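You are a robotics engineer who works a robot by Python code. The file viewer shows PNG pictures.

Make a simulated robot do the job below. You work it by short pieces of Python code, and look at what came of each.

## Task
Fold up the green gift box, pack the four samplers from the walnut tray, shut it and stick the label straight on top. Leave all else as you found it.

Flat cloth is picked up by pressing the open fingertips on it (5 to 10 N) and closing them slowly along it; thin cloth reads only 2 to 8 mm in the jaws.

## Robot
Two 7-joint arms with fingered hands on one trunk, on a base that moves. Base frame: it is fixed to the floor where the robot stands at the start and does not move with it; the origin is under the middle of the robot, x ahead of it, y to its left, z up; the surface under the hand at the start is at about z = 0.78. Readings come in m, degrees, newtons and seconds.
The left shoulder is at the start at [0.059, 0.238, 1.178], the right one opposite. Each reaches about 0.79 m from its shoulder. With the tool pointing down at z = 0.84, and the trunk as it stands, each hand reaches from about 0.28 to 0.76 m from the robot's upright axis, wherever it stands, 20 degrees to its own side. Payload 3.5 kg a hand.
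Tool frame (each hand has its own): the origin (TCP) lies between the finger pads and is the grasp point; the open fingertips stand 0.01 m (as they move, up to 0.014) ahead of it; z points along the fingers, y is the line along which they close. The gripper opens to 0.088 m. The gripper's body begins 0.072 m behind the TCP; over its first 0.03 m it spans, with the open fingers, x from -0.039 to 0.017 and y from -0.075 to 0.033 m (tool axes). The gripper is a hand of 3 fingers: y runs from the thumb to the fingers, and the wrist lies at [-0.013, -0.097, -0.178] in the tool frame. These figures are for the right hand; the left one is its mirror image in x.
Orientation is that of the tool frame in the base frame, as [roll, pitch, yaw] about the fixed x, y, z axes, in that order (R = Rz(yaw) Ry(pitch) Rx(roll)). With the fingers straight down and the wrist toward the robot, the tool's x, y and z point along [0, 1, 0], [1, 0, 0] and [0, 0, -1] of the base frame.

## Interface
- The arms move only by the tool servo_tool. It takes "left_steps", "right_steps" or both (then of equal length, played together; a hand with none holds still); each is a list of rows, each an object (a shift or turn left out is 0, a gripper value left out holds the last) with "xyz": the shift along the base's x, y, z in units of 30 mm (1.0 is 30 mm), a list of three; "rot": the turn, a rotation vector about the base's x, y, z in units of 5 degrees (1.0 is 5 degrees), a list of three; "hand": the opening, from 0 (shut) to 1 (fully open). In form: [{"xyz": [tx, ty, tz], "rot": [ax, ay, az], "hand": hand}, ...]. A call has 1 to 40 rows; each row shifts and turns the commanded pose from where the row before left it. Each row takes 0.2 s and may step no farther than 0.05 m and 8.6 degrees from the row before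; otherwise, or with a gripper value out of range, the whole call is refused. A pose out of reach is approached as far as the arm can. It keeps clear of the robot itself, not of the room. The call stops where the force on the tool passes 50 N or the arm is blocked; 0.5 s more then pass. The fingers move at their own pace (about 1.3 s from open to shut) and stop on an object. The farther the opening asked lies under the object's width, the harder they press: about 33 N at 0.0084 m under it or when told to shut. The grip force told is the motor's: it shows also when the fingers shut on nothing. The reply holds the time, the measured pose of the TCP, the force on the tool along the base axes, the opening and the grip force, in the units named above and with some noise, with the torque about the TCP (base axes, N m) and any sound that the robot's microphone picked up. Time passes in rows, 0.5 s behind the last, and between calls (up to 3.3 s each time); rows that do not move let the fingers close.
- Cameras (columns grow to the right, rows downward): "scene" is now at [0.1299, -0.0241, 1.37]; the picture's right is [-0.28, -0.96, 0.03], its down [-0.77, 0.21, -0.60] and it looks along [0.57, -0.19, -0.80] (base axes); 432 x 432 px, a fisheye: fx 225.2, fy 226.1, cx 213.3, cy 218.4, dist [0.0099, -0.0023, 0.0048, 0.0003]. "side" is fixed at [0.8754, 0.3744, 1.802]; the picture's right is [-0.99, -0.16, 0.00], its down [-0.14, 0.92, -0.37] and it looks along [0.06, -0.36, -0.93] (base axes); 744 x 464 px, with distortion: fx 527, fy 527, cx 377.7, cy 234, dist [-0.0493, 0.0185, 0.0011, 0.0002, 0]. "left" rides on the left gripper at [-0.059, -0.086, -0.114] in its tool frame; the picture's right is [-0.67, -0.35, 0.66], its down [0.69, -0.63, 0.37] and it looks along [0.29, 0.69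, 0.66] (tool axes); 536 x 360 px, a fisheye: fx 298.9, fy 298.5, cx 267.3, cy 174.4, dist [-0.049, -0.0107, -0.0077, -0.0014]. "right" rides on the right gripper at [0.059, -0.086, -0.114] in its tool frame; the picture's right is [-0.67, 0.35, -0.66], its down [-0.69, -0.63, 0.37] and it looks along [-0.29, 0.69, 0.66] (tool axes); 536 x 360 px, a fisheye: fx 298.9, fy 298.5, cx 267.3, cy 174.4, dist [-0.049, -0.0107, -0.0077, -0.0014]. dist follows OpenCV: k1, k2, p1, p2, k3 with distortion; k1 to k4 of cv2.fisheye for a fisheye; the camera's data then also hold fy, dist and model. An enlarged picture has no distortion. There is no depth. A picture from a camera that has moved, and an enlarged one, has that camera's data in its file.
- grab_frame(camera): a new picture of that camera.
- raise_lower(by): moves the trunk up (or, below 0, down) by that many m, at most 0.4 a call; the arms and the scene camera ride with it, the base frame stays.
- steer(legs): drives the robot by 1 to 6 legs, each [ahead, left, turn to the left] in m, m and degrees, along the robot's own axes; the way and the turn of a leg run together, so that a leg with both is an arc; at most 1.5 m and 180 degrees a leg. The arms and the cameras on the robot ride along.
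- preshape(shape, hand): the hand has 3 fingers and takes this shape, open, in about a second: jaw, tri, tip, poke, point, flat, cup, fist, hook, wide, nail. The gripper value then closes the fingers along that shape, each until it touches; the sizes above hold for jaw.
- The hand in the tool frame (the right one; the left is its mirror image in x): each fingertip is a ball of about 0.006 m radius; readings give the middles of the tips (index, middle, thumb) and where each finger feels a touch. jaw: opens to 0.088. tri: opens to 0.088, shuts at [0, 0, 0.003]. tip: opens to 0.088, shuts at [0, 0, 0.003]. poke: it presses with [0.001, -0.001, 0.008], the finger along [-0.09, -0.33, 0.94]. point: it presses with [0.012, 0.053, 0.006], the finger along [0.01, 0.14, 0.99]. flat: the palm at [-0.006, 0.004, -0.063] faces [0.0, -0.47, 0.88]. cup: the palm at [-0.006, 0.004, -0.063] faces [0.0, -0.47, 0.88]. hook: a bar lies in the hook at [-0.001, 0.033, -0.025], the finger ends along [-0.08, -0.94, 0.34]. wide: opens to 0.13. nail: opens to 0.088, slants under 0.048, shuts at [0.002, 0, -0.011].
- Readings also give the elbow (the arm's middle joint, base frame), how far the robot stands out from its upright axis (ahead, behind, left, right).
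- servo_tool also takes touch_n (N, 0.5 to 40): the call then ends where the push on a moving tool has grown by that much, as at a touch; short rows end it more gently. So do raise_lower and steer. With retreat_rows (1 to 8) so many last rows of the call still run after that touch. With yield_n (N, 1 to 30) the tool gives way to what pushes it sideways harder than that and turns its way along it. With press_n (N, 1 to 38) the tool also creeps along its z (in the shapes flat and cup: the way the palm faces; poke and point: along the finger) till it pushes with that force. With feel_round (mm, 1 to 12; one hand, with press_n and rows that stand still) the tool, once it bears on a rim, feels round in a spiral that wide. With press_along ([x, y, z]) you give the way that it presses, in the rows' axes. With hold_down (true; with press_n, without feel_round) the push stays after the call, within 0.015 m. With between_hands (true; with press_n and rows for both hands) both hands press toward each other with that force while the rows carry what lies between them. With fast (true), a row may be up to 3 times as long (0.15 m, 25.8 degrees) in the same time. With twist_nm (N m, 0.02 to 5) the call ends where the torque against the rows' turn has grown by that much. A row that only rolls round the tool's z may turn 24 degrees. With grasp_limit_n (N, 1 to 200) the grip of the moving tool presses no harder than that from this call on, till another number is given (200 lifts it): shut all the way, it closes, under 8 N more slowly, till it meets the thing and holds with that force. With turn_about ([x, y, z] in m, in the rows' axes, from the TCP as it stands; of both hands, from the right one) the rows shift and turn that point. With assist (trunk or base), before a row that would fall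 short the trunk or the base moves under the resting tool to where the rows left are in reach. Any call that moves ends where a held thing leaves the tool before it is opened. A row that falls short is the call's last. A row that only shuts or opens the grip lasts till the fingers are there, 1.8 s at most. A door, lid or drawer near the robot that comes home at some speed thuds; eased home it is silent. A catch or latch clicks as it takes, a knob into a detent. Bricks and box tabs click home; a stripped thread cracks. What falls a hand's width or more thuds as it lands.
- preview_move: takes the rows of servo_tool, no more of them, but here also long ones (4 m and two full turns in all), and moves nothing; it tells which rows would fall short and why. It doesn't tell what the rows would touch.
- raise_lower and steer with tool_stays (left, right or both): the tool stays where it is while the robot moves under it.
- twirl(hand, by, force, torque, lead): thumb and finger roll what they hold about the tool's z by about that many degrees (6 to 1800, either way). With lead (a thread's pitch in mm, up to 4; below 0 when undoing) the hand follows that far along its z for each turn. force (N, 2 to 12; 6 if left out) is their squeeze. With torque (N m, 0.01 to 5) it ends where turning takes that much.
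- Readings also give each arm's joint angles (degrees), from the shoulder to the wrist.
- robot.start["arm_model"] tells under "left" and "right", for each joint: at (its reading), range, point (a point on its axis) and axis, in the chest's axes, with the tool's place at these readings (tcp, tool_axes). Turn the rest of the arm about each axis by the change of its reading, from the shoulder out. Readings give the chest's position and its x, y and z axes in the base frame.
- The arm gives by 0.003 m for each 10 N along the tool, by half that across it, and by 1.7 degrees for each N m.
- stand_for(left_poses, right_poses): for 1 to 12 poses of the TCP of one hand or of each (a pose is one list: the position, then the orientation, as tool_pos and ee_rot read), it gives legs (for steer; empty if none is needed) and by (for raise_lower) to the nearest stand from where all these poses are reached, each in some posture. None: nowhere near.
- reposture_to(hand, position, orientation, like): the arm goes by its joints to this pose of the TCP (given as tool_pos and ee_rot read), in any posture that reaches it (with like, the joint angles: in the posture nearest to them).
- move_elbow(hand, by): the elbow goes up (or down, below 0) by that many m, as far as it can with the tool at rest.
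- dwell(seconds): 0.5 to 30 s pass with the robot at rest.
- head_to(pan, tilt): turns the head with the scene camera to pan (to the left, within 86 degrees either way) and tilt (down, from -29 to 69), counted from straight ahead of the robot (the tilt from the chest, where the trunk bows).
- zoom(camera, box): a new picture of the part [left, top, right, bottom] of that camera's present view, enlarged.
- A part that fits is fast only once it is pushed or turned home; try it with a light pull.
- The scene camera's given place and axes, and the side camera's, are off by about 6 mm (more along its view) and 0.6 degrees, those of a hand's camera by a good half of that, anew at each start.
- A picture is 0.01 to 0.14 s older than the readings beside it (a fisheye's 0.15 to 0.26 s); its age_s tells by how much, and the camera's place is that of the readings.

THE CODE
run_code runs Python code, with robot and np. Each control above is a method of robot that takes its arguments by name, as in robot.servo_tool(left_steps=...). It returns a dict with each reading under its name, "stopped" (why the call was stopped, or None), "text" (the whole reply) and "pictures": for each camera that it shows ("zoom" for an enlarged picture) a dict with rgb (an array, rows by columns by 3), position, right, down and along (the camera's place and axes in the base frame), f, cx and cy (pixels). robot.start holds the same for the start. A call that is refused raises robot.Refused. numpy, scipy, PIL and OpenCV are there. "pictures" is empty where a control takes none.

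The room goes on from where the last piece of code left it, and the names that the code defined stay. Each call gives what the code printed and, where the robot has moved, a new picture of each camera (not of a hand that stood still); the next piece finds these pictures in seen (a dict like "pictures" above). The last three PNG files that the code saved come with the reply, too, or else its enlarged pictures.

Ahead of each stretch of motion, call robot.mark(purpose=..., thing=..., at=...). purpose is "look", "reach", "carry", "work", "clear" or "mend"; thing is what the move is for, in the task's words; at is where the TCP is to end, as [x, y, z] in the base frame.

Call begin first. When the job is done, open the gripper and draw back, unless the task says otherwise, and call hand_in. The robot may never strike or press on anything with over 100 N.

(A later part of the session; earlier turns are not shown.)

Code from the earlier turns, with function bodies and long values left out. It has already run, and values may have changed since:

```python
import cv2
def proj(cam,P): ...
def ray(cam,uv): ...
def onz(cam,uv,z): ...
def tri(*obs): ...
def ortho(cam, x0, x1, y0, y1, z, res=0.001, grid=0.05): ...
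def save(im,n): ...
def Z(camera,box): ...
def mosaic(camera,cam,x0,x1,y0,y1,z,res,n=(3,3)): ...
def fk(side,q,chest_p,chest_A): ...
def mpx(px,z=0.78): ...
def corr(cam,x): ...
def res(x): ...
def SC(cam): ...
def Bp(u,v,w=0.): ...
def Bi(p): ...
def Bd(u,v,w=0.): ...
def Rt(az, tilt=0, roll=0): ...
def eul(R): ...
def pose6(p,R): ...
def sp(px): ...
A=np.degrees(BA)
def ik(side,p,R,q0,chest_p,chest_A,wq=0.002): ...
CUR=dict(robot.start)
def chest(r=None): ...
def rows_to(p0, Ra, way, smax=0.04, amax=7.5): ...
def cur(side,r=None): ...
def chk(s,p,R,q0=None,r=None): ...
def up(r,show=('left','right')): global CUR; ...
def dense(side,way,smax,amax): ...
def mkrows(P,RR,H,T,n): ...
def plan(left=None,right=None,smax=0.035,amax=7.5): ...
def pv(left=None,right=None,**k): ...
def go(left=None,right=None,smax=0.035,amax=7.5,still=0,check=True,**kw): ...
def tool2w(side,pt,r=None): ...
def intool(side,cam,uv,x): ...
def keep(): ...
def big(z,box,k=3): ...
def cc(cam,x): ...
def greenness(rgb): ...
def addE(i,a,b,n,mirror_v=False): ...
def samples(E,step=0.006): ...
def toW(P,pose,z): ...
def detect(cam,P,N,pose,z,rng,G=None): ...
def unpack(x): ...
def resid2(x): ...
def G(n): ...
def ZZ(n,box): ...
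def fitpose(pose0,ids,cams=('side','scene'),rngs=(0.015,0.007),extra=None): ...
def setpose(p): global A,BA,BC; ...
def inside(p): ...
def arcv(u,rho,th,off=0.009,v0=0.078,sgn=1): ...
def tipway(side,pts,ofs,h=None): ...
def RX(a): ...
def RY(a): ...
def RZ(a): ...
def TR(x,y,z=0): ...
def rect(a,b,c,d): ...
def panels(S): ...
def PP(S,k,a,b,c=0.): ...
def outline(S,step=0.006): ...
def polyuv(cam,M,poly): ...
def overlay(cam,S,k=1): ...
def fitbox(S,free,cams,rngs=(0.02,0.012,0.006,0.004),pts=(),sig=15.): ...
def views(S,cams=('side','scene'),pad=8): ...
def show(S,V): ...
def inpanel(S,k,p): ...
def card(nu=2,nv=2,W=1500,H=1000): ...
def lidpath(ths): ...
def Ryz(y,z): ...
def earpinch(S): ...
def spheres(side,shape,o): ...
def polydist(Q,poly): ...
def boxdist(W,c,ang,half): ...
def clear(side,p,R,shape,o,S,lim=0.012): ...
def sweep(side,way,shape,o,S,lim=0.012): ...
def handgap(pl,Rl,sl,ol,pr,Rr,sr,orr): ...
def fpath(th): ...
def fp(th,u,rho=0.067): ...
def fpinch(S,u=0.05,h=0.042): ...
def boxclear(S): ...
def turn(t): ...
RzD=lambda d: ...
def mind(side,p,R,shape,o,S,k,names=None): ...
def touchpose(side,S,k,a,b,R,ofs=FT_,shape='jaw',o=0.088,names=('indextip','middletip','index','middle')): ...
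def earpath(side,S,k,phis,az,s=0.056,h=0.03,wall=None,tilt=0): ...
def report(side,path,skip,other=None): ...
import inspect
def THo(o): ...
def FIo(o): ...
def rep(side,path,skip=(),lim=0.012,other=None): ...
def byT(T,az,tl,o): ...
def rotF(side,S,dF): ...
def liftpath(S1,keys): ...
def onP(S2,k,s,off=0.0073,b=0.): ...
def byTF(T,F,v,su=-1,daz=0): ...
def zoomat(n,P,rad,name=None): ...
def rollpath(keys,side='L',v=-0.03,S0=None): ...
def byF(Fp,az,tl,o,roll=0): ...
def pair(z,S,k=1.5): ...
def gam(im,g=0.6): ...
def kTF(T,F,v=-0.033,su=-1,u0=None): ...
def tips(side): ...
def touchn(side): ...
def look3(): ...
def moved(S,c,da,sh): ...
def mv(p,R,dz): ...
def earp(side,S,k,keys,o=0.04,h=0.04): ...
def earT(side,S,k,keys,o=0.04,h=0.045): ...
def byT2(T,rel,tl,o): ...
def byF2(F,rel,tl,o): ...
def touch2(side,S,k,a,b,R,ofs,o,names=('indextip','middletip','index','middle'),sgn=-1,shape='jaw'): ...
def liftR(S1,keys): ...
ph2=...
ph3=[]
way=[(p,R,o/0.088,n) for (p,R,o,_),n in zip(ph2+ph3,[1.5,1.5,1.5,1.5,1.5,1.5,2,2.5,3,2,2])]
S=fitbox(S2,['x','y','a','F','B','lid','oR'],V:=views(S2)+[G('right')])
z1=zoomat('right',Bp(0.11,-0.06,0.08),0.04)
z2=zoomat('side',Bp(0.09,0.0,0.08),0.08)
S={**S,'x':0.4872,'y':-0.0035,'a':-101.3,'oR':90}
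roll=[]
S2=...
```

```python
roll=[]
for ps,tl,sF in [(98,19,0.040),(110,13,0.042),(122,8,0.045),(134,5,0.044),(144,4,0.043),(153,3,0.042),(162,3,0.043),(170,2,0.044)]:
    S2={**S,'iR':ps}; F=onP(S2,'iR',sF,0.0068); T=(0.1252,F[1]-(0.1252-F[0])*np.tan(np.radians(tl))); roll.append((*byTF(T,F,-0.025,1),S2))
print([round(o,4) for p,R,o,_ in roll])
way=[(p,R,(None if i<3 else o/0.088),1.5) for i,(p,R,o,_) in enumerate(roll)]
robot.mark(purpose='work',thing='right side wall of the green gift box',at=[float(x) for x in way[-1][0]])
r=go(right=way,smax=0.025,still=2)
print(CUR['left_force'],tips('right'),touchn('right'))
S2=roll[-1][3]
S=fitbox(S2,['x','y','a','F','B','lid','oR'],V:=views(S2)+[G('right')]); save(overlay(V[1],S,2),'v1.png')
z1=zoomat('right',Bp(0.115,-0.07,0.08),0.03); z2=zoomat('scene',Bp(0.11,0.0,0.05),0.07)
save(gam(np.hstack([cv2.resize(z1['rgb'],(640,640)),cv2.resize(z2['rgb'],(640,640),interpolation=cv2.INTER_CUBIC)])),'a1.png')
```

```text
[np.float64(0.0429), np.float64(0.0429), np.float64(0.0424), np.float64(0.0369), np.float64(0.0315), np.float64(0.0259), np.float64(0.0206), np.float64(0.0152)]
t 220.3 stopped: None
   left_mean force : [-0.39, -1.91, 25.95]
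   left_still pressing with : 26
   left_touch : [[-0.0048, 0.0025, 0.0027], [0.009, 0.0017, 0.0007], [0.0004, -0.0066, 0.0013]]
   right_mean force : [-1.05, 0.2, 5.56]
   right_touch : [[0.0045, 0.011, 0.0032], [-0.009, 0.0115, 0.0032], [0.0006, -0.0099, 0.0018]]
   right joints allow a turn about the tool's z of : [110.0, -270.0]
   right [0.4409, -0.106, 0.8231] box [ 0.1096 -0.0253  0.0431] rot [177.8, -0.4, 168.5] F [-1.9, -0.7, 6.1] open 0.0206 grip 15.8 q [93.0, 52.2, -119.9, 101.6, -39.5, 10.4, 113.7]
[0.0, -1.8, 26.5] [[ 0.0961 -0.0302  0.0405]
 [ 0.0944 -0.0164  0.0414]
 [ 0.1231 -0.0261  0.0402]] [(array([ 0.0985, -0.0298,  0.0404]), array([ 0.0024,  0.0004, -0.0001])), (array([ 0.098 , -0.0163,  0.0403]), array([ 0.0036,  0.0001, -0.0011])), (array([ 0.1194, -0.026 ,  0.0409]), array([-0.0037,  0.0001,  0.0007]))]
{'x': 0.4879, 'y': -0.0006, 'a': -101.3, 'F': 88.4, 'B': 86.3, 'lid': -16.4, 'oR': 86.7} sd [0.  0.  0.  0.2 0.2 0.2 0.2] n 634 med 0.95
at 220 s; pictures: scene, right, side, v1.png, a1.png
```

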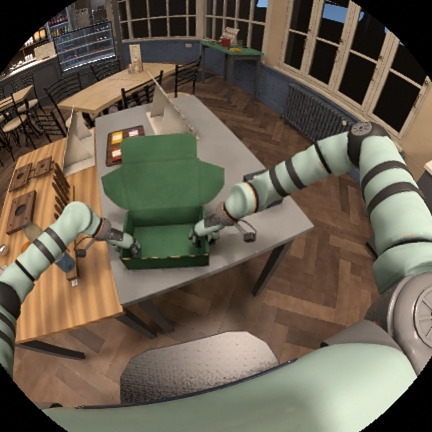

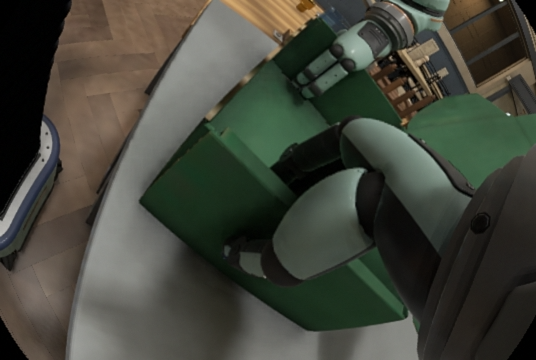

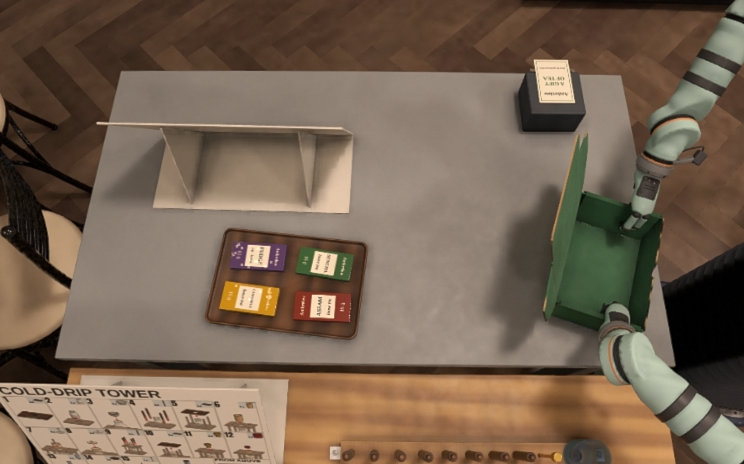

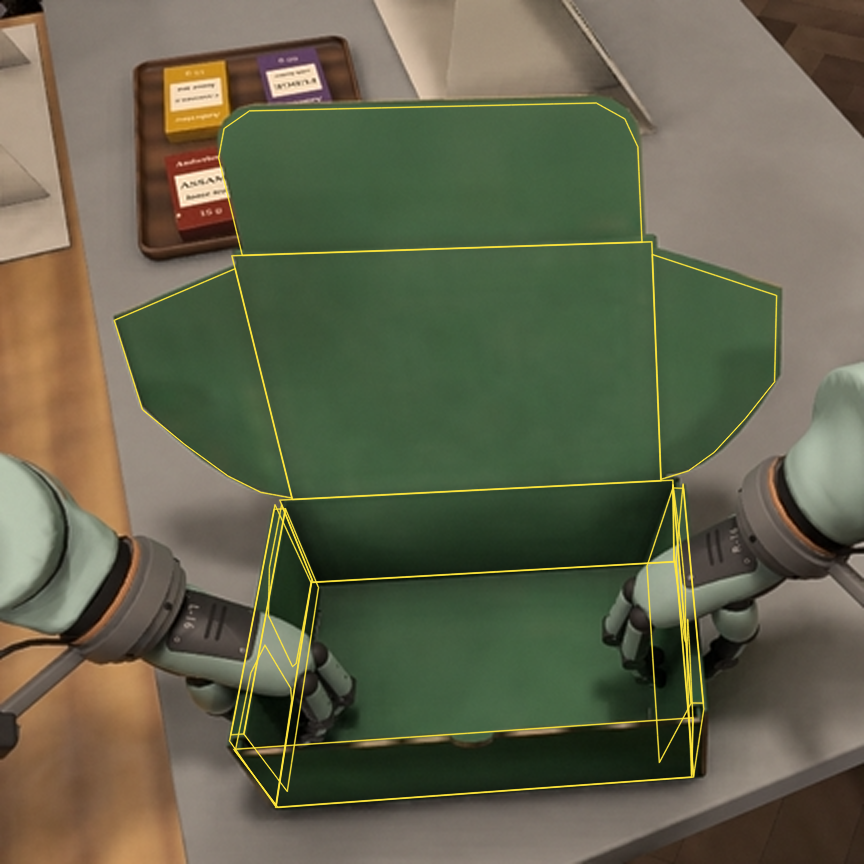

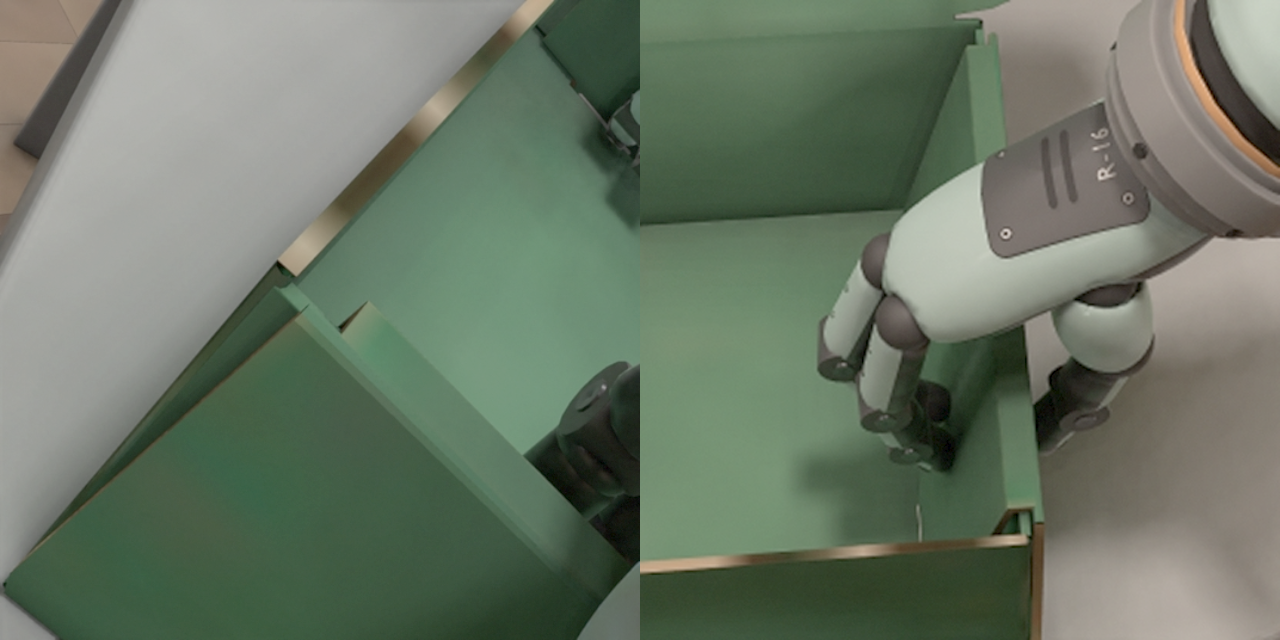

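```python
p,R=cur('right')
robot.mark(purpose='work',thing='right side wall of the green gift box',at=[float(x) for x in p+Bd(0.005,0,0.002)])
r=go(right=[(p+Bd(0.005,0,0.002),Rt(A+180,0),0,2.5)],still=5,grasp_limit_n=35)
print(CUR['left_force'],tips('right'),touchn('right'))
def look4():
    z1=zoomat('right',Bp(0.115,-0.07,0.08),0.03); z2=zoomat('scene',Bp(0.11,0.0,0.05),0.07); z3=zoomat('side',Bp(0.11,0.0,0.02),0.06)
    save(gam(np.hstack([cv2.resize(z1['rgb'],(640,640)),cv2.resize(z2['rgb'],(640,640),interpolation=cv2.INTER_CUBIC)])),'a1.png'); save(gam(cv2.resize(z3['rgb'],None,fx=1.5,fy=1.5,interpolation=cv2.INTER_CUBIC)),'a2.png')
look4()
```

```text
t 222.4 stopped: None
   left_mean force : [-0.69, -2.06, 26.65]
   left_still pressing with : 26
   left_touch : [[-0.0049, 0.0034, 0.0044], [0.0101, 0.0019, 0.001], [0.0001, -0.0069, 0.0021]]
   right_mean force : [0.72, 1.24, 1.43]
   right_touch : [[0.0045, 0.0043, 0.0017], [-0.0079, 0.0048, 0.0015], [0.0005, -0.0056, 0.001]]
   right joints allow a turn about the tool's z of : [110.0, -270.0]
   right [0.4383, -0.1123, 0.8241] box [ 0.1163 -0.0266  0.0441] rot [-179.9, 0.0, 168.7] F [-0.3, -0.7, 1.5] open 0.009 grip 32.9 q [96.1, 51.0, -123.4, 102.3, -39.2, 9.7, 115.4]
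[-1.1, -1.3, 27.0] [[ 0.1077 -0.0321  0.0423]
 [ 0.1086 -0.0191  0.0433]
 [ 0.124  -0.0277  0.0431]] [(array([ 0.112 , -0.0311,  0.0424]), array([0.0043, 0.001 , 0.0001])), (array([ 0.1115, -0.0187,  0.0426]), array([ 0.0029,  0.0004, -0.0007])), (array([ 0.1219, -0.0271,  0.0431]), array([-0.0021,  0.0006, -0.    ]))]
at 222 s; pictures: scene, right, side, a1.png, a2.png
```

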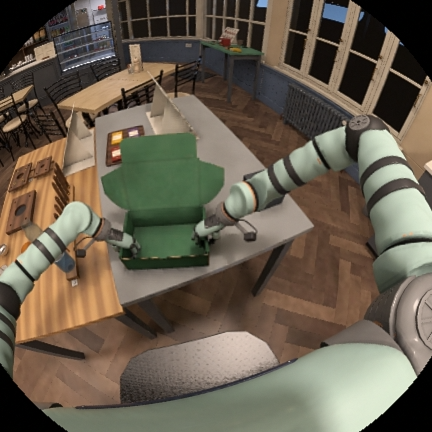

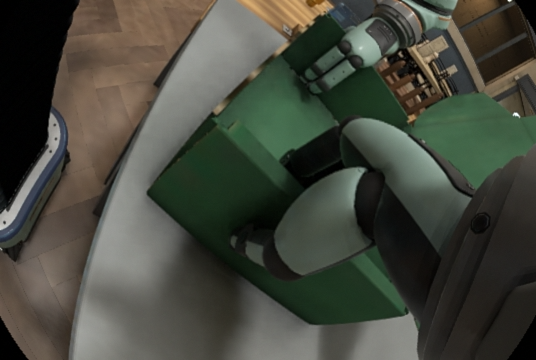

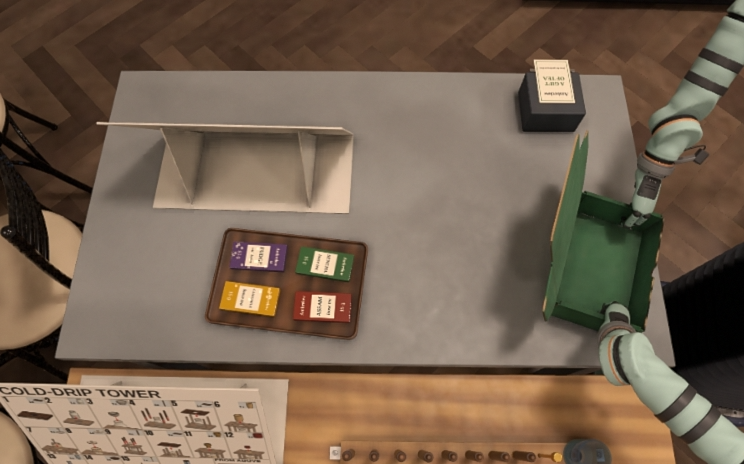

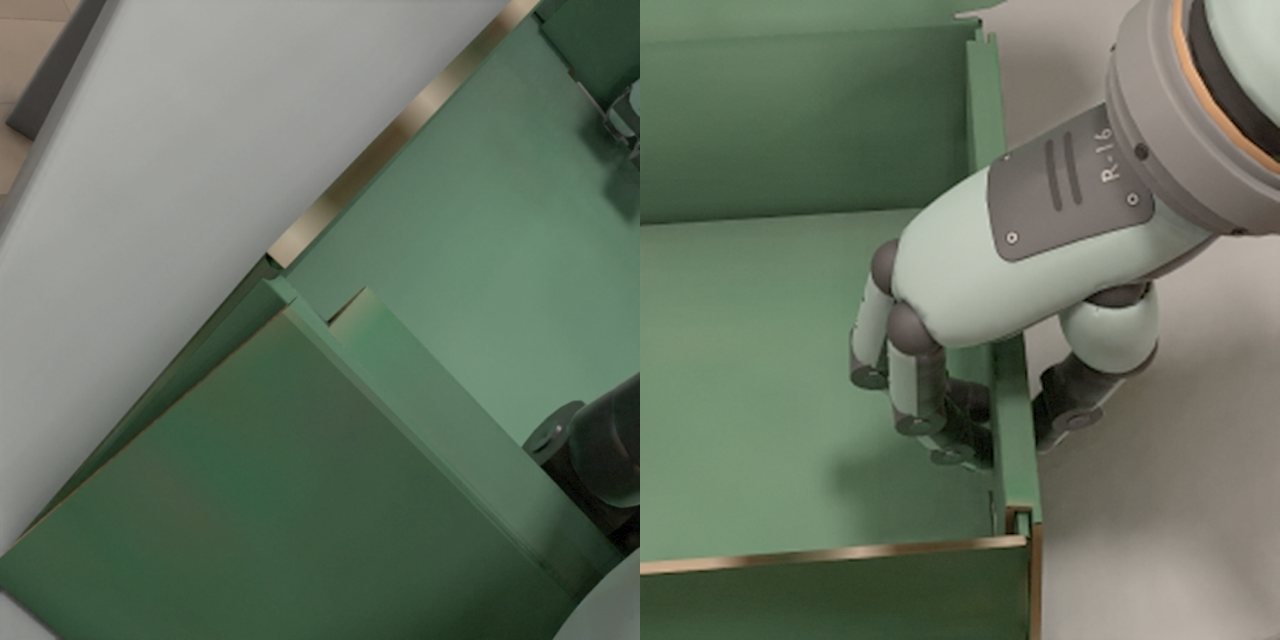

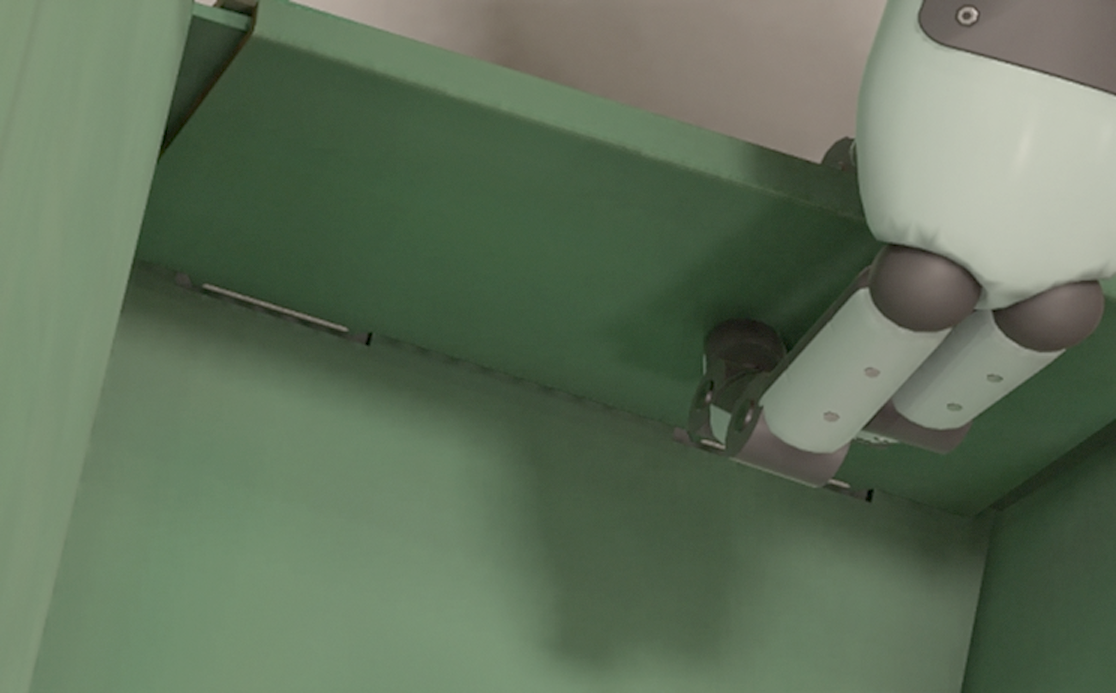

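```python
p,R=cur('right')
robot.mark(purpose='work',thing='top of the right side wall',at=[float(p[0]),float(p[1]),0.791])
r=go(right=[(p+[0,0,-0.002],R,0,1),(p+[0,0,-0.029],R,None,3)],grasp_limit_n=9)
if 'click' not in str(r.get('heard')):
    r=up(robot.servo_tool(right_steps=[{}]*8,press_n=34),['right'])
print(CUR['left_force'],tips('right'),touchn('right')); look4()
```

```text
t 223.7 stopped: None
   left_still pressing with : 26
   left_touch : [[-0.0051, 0.003, 0.003], [0.0082, 0.0016, 0.001], [0.0001, -0.0073, 0.0021]]
   right_touch : [[0.0045, 0.0037, 0.0017], [-0.0082, 0.0042, 0.0013], [-0.0012, -0.0051, 0.0023]]
   right joints allow a turn about the tool's z of : [110.0, -270.0]
   heard : click, click
   right [0.4396, -0.1119, 0.7968] box [ 0.1156 -0.0254  0.0168] rot [-179.9, 0.0, 168.8] F [0.1, -1.6, 8.4] open 0.0119 grip 9.4 q [91.4, 49.0, -121.8, 98.5, -39.3, 9.4, 113.3]
[0.0, -1.9, 26.1] [[ 0.107  -0.031   0.015 ]
 [ 0.1063 -0.0169  0.0154]
 [ 0.1252 -0.0246  0.015 ]] [(array([ 0.1119, -0.0299,  0.0151]), array([0.0049, 0.001 , 0.0001])), (array([ 0.1114, -0.0172,  0.0155]), array([ 0.0051, -0.0004,  0.0001])), (array([ 0.1207, -0.0242,  0.0145]), array([-0.0045,  0.0004, -0.0005]))]
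at 224 s; pictures: scene, right, side, a1.png, a2.png
```

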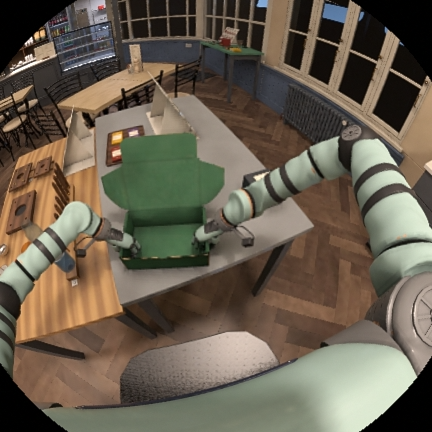

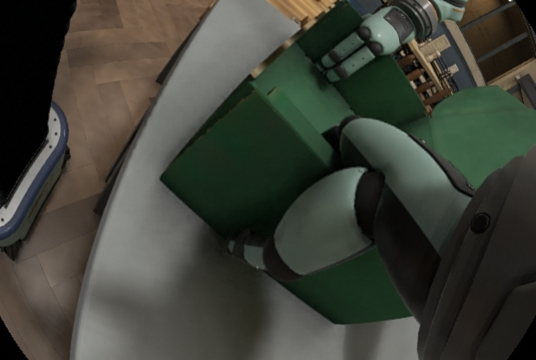

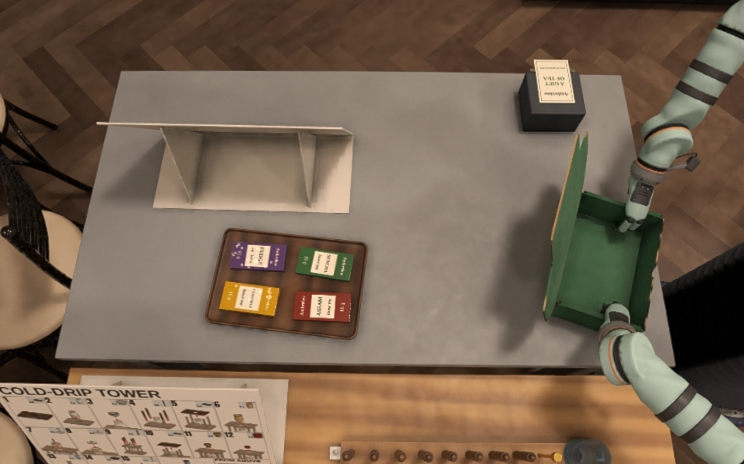

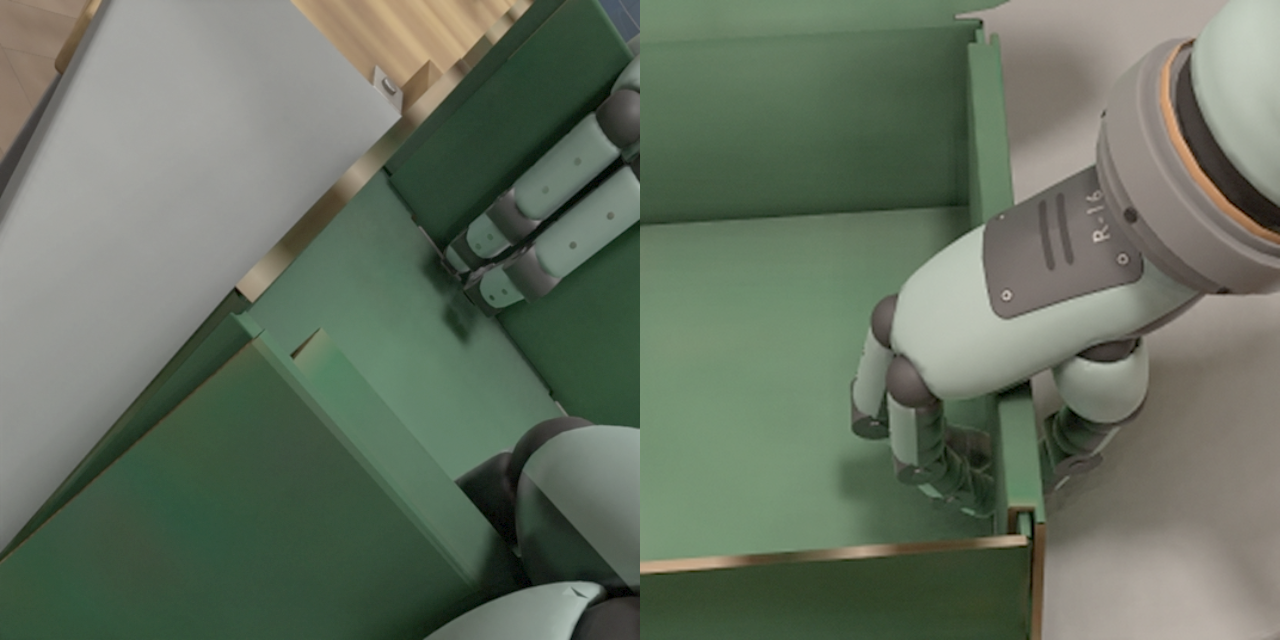

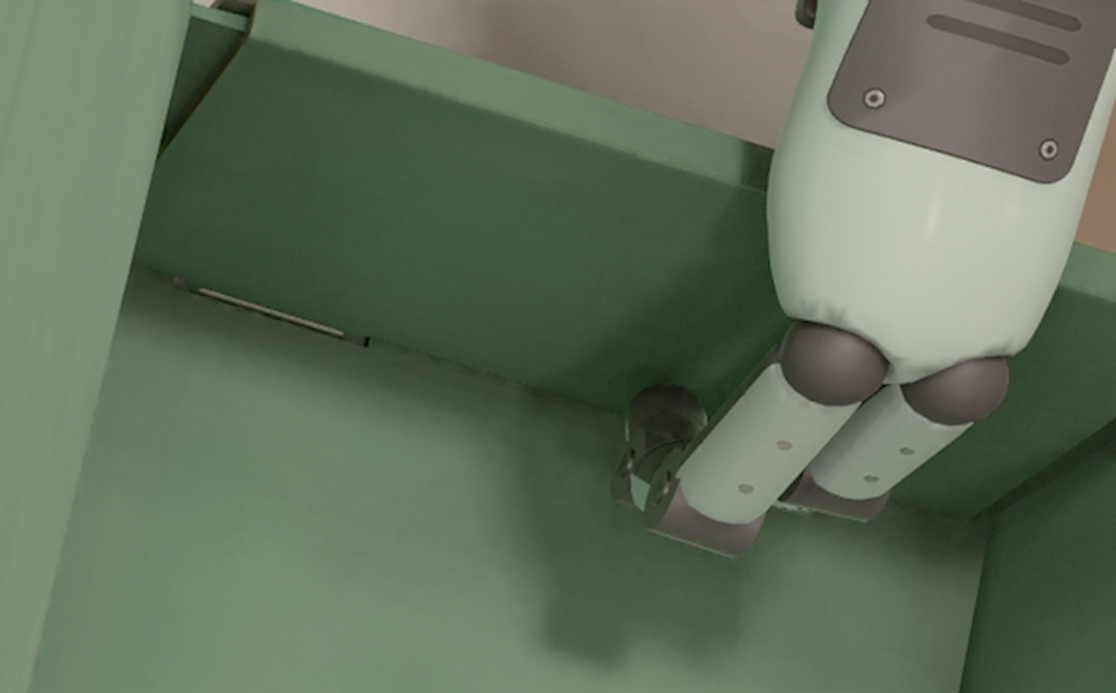

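```python
r=up(robot.servo_tool(right_steps=[{'xyz':[0,0,-0.1]}]+[{}]*5,press_n=26),['right'])
print(CUR['left_force'],tips('right'),touchn('right')); look4()
```

```text
t 225.0 stopped: None
   left_mean force : [2.64, -2.49, 24.99]
   left_still pressing with : 26
   left_touch : [[-0.0048, 0.003, 0.0032], [0.0087, 0.0016, 0.0012], [0.0007, -0.0075, 0.0012]]
   right_mean force : [-2.56, -1.59, 21.92]
   right_touch : [[0.0065, 0.0061, 0.006], None, [-0.0006, -0.0069, 0.002]]
   right joints allow a turn about the tool's z of : [110.0, -270.0]
   right [0.4402, -0.1105, 0.7915] box [ 0.1141 -0.0251  0.0115] rot [-180.0, 0.3, 168.6] F [-2.9, -0.6, 24.8] open 0.0106 grip 9.5 q [90.3, 48.5, -121.2, 97.5, -39.3, 9.2, 112.7]
[2.6, -2.4, 24.9] [[ 0.1075 -0.03    0.0096]
 [ 0.1052 -0.0169  0.0097]
 [ 0.1244 -0.0256  0.0095]] [(array([ 0.108 , -0.0316,  0.0055]), array([ 0.0005, -0.0016, -0.0041])), None, (array([ 0.121 , -0.0245,  0.0095]), array([-0.0034,  0.0011,  0.    ]))]
at 225 s; pictures: scene, right, side, a1.png, a2.png
```

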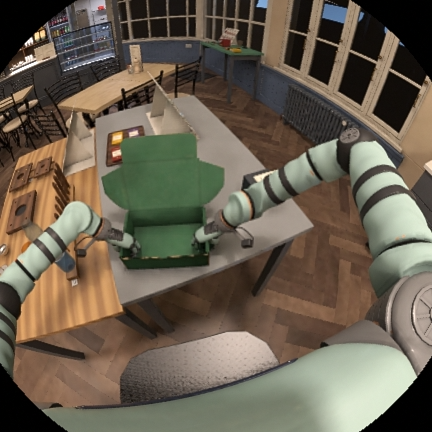

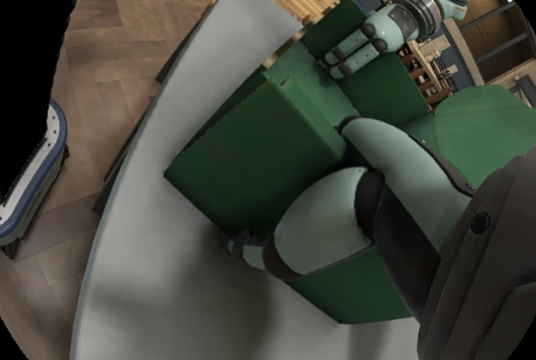

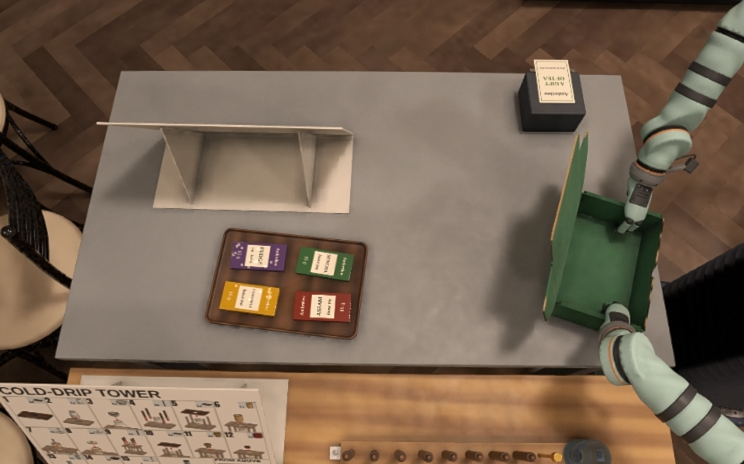

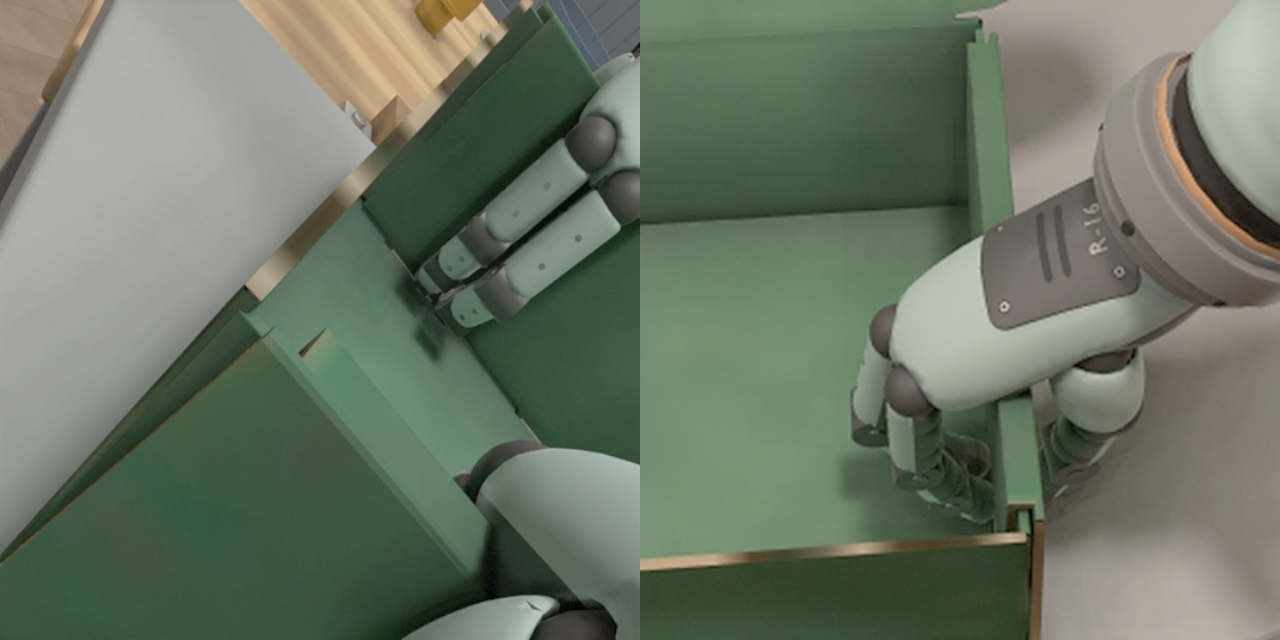

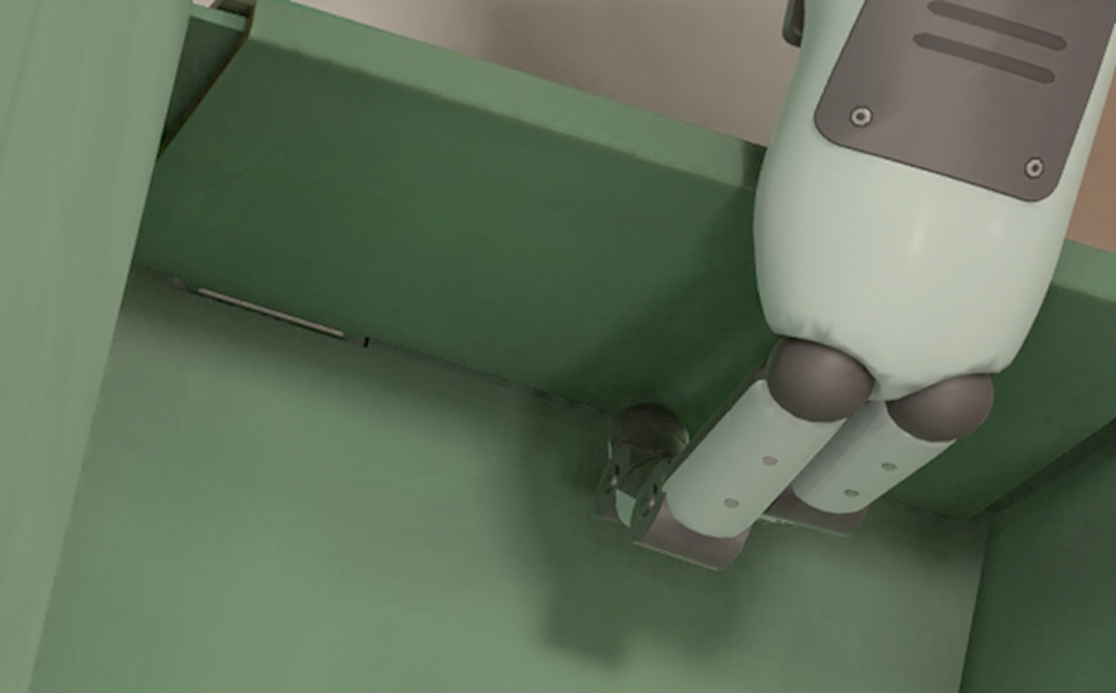

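```python
S.update(oL=90,oR=90,iL=180,iR=180,eFL=90,eBL=90,eFR=90,eBR=90)
print(S)
cs=G('scene'); cd=G('side')
save(cs['rgb'],'a'); save(cd['rgb'],'b')
import inspect
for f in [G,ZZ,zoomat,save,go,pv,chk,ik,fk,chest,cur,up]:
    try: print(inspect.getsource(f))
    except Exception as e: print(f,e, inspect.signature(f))
```

```text
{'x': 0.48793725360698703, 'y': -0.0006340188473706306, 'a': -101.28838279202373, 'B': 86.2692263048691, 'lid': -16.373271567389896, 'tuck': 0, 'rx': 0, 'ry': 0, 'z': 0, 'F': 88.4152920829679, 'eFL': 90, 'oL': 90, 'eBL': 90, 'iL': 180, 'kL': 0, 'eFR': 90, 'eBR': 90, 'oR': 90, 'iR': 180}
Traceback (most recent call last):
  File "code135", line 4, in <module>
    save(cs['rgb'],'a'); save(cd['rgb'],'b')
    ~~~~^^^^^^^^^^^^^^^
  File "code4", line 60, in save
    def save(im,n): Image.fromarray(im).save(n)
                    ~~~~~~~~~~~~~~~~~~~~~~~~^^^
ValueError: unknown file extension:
at 225 s; pictures: none, as the robot has not moved
```

```python
save(cs['rgb'],'a.png'); save(cd['rgb'],'b.png')
import inspect
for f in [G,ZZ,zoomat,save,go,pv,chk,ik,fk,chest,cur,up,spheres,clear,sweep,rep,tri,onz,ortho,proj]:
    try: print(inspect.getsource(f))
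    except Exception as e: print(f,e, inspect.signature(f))
```

```text
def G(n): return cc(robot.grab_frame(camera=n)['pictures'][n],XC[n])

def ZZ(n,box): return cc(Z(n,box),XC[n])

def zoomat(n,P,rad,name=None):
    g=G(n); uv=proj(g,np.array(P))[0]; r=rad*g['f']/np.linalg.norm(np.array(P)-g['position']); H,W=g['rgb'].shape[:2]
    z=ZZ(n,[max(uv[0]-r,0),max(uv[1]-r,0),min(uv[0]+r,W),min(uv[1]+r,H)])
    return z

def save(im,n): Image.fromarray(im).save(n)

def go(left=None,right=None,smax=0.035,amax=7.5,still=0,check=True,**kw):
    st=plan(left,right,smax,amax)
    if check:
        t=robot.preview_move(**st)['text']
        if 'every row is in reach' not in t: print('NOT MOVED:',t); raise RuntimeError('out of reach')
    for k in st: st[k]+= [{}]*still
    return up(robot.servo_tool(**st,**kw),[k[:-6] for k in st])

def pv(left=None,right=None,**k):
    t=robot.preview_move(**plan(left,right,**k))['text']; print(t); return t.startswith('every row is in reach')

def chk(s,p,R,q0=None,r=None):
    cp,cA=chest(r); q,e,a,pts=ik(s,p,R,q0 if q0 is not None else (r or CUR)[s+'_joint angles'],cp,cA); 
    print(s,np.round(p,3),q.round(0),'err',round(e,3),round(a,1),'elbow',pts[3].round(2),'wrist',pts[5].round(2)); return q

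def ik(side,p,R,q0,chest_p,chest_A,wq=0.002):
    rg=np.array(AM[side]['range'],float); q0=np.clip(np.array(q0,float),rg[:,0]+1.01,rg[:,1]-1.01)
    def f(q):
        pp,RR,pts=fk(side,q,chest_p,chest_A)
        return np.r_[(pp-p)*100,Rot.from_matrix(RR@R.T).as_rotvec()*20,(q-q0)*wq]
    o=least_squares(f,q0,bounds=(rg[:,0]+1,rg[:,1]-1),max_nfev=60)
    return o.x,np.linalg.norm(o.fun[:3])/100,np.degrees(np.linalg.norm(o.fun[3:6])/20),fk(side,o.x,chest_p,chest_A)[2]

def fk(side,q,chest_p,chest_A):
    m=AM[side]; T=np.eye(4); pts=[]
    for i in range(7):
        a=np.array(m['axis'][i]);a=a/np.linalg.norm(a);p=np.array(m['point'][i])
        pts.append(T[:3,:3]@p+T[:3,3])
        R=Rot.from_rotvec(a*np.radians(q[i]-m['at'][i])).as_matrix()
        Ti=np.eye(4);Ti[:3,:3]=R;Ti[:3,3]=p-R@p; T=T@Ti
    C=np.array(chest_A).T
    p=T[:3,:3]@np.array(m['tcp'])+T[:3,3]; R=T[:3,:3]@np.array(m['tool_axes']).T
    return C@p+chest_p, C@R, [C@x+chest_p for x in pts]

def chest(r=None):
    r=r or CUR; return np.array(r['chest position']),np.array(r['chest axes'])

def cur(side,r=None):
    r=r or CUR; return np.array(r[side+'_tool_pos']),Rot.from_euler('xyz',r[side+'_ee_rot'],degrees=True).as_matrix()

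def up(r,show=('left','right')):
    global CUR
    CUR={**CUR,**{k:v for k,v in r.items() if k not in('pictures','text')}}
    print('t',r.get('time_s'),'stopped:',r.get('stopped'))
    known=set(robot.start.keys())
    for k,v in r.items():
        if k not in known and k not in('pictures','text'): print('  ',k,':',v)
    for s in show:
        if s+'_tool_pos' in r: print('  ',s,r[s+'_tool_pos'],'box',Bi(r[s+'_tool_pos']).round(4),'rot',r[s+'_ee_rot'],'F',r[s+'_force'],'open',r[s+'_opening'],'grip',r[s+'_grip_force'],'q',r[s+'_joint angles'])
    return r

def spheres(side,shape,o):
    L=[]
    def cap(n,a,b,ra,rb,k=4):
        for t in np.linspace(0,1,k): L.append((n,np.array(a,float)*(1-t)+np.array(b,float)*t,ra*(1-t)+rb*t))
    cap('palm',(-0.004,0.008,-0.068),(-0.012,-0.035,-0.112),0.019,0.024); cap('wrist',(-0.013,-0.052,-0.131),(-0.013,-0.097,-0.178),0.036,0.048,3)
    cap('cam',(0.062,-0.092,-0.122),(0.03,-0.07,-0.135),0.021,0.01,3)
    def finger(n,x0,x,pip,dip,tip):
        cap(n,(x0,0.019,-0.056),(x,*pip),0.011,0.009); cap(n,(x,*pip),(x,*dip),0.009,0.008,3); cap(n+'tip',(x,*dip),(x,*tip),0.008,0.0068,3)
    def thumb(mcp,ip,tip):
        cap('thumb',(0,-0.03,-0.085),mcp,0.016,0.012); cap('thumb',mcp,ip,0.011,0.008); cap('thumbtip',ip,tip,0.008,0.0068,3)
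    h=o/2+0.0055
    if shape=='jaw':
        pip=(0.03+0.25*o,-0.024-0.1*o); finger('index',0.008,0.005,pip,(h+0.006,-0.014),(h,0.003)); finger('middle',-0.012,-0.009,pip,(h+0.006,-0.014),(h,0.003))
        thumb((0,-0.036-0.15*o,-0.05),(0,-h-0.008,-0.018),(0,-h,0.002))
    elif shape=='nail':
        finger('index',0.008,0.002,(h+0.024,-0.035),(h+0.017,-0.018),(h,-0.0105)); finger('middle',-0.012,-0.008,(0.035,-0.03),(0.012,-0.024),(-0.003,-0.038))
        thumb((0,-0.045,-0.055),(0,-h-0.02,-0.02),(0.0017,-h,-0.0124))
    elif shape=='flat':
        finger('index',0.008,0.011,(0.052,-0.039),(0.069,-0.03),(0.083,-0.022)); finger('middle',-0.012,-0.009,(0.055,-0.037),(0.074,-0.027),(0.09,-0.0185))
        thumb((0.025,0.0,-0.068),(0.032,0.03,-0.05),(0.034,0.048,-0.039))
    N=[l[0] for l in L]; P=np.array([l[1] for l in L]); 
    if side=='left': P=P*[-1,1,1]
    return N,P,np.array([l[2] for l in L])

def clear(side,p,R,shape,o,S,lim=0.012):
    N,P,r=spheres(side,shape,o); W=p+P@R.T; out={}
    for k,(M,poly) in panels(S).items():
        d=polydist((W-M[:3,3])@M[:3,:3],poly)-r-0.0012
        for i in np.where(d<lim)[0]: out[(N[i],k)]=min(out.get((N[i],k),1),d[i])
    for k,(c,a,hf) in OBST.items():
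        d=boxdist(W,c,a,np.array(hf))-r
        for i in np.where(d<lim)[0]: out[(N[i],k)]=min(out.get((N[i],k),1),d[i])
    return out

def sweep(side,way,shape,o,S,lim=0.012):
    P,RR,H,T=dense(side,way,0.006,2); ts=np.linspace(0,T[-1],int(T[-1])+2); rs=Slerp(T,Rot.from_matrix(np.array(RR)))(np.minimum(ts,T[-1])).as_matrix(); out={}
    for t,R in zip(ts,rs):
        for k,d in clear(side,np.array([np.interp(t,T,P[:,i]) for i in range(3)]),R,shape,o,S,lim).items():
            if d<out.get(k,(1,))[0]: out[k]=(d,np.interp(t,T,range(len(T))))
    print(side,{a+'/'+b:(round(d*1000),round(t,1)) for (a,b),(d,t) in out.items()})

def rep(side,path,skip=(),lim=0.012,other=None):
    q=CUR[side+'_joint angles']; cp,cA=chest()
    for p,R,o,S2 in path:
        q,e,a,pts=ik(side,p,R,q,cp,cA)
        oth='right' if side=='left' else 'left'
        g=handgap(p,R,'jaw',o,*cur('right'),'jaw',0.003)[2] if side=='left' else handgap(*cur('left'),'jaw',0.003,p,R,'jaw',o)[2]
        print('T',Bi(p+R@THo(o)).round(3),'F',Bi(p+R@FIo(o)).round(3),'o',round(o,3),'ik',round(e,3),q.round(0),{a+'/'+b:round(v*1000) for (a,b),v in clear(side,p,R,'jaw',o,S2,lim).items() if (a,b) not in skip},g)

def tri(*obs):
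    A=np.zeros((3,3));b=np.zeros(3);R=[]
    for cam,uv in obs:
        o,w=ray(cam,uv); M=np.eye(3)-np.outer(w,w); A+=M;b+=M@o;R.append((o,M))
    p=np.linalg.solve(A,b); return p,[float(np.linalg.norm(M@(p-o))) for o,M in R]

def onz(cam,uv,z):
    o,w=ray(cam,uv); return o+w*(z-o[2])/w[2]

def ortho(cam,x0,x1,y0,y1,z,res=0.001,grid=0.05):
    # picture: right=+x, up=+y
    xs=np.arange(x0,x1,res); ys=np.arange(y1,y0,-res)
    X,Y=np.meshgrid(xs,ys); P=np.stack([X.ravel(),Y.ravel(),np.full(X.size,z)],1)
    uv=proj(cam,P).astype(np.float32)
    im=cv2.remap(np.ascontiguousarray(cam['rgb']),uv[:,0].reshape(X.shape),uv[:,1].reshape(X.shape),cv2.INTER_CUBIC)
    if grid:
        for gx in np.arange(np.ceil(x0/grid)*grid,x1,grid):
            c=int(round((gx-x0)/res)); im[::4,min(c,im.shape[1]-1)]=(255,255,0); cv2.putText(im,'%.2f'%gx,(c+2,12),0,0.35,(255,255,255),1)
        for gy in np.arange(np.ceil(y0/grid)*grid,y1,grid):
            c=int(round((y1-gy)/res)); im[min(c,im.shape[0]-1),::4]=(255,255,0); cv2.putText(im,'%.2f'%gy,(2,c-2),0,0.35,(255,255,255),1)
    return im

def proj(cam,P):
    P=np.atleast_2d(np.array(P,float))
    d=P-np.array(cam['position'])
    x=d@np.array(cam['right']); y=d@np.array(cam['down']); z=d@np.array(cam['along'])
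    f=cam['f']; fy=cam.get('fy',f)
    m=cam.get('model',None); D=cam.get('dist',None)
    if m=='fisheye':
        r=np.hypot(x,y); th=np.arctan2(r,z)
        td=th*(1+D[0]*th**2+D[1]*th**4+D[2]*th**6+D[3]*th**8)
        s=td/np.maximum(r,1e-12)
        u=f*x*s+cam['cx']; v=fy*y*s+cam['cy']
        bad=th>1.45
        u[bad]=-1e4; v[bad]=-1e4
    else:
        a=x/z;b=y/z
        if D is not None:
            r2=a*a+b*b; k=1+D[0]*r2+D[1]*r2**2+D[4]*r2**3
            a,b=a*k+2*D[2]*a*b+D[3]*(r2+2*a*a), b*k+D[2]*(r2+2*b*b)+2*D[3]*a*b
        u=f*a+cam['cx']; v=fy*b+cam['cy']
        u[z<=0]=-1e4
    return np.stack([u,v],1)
at 225 s; pictures: a.png, b.png
```

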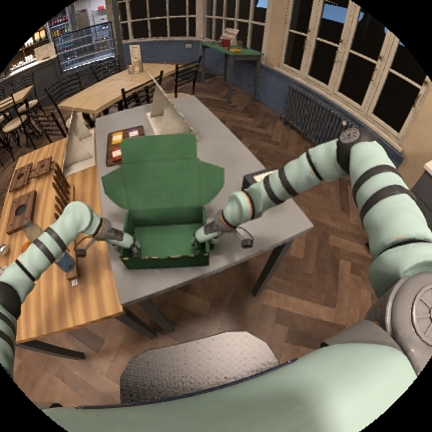

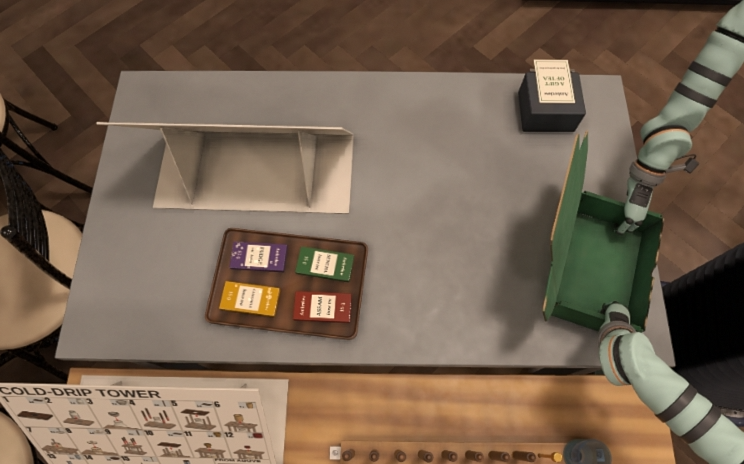

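```python
z1=zoomat('scene',(1.22,-0.15,0.9),0.26); save(z1['rgb'],'a.png')
z2=ZZ('side',[195,215,380,345]); save(z2['rgb'],'b.png')
z3=zoomat('scene',(1.1,0.12,0.79),0.17); save(z3['rgb'],'c.png')
print(z1['rgb'].shape,z2['rgb'].shape,z3['rgb'].shape)
print(CUR.keys())
```

```text
(432, 432, 3) (462, 744, 3) (432, 432, 3)
dict_keys(['stopped', 'time_s', 'left_tool_pos', 'left_ee_rot', 'left_force', 'left_wrist_torque', 'left_opening', 'left_grip_force', 'left_shape', 'left_fingertips', 'left_joint angles', 'left_elbow', 'right_tool_pos', 'right_ee_rot', 'right_force', 'right_wrist_torque', 'right_opening', 'right_grip_force', 'right_shape', 'right_fingertips', 'right_joint angles', 'right_elbow', 'trunk travel left (down, up)', 'robot x, y, heading', 'stands out', 'chest position', 'chest axes', 'head pan, tilt', 'arm_model', "left joints allow a turn about the tool's z of", "right joints allow a turn about the tool's z of", 'left_mean force', 'left_still pressing with', 'right_mean force', 'right_touch', 'left_touch', 'right_still pressing with', 'stopped in row 2 (right hand)', 'stopped in row 4 (left hand)', 'stopped in row 7 (left hand)', 'heard'])
at 225 s; pictures: a.png, b.png, c.png
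```

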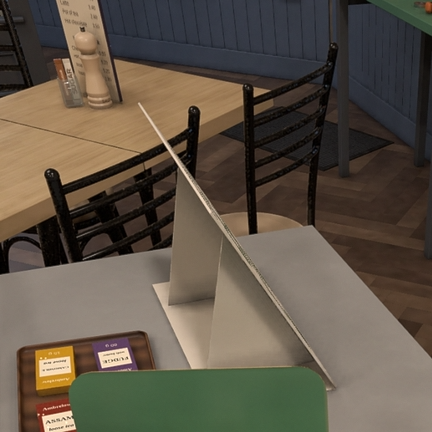

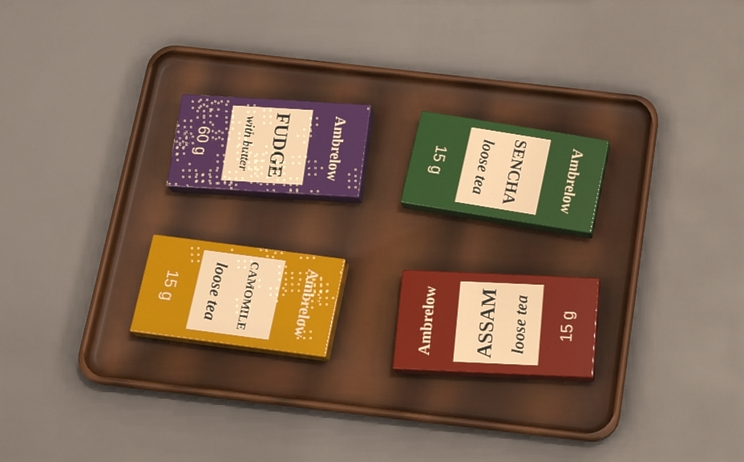

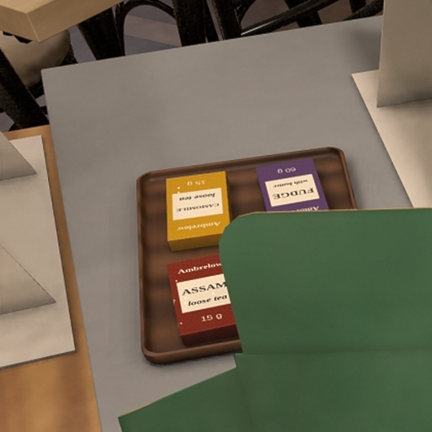

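```python
z3=zoomat('scene',(1.12,0.14,0.80),0.10); save(cv2.resize(z3['rgb'],None,fx=2,fy=2,interpolation=cv2.INTER_CUBIC),'a.png')
save(cv2.resize(z2['rgb'],None,fx=2,fy=2,interpolation=cv2.INTER_CUBIC),'b.png')
```

```text
at 225 s; pictures: a.png, b.png
```

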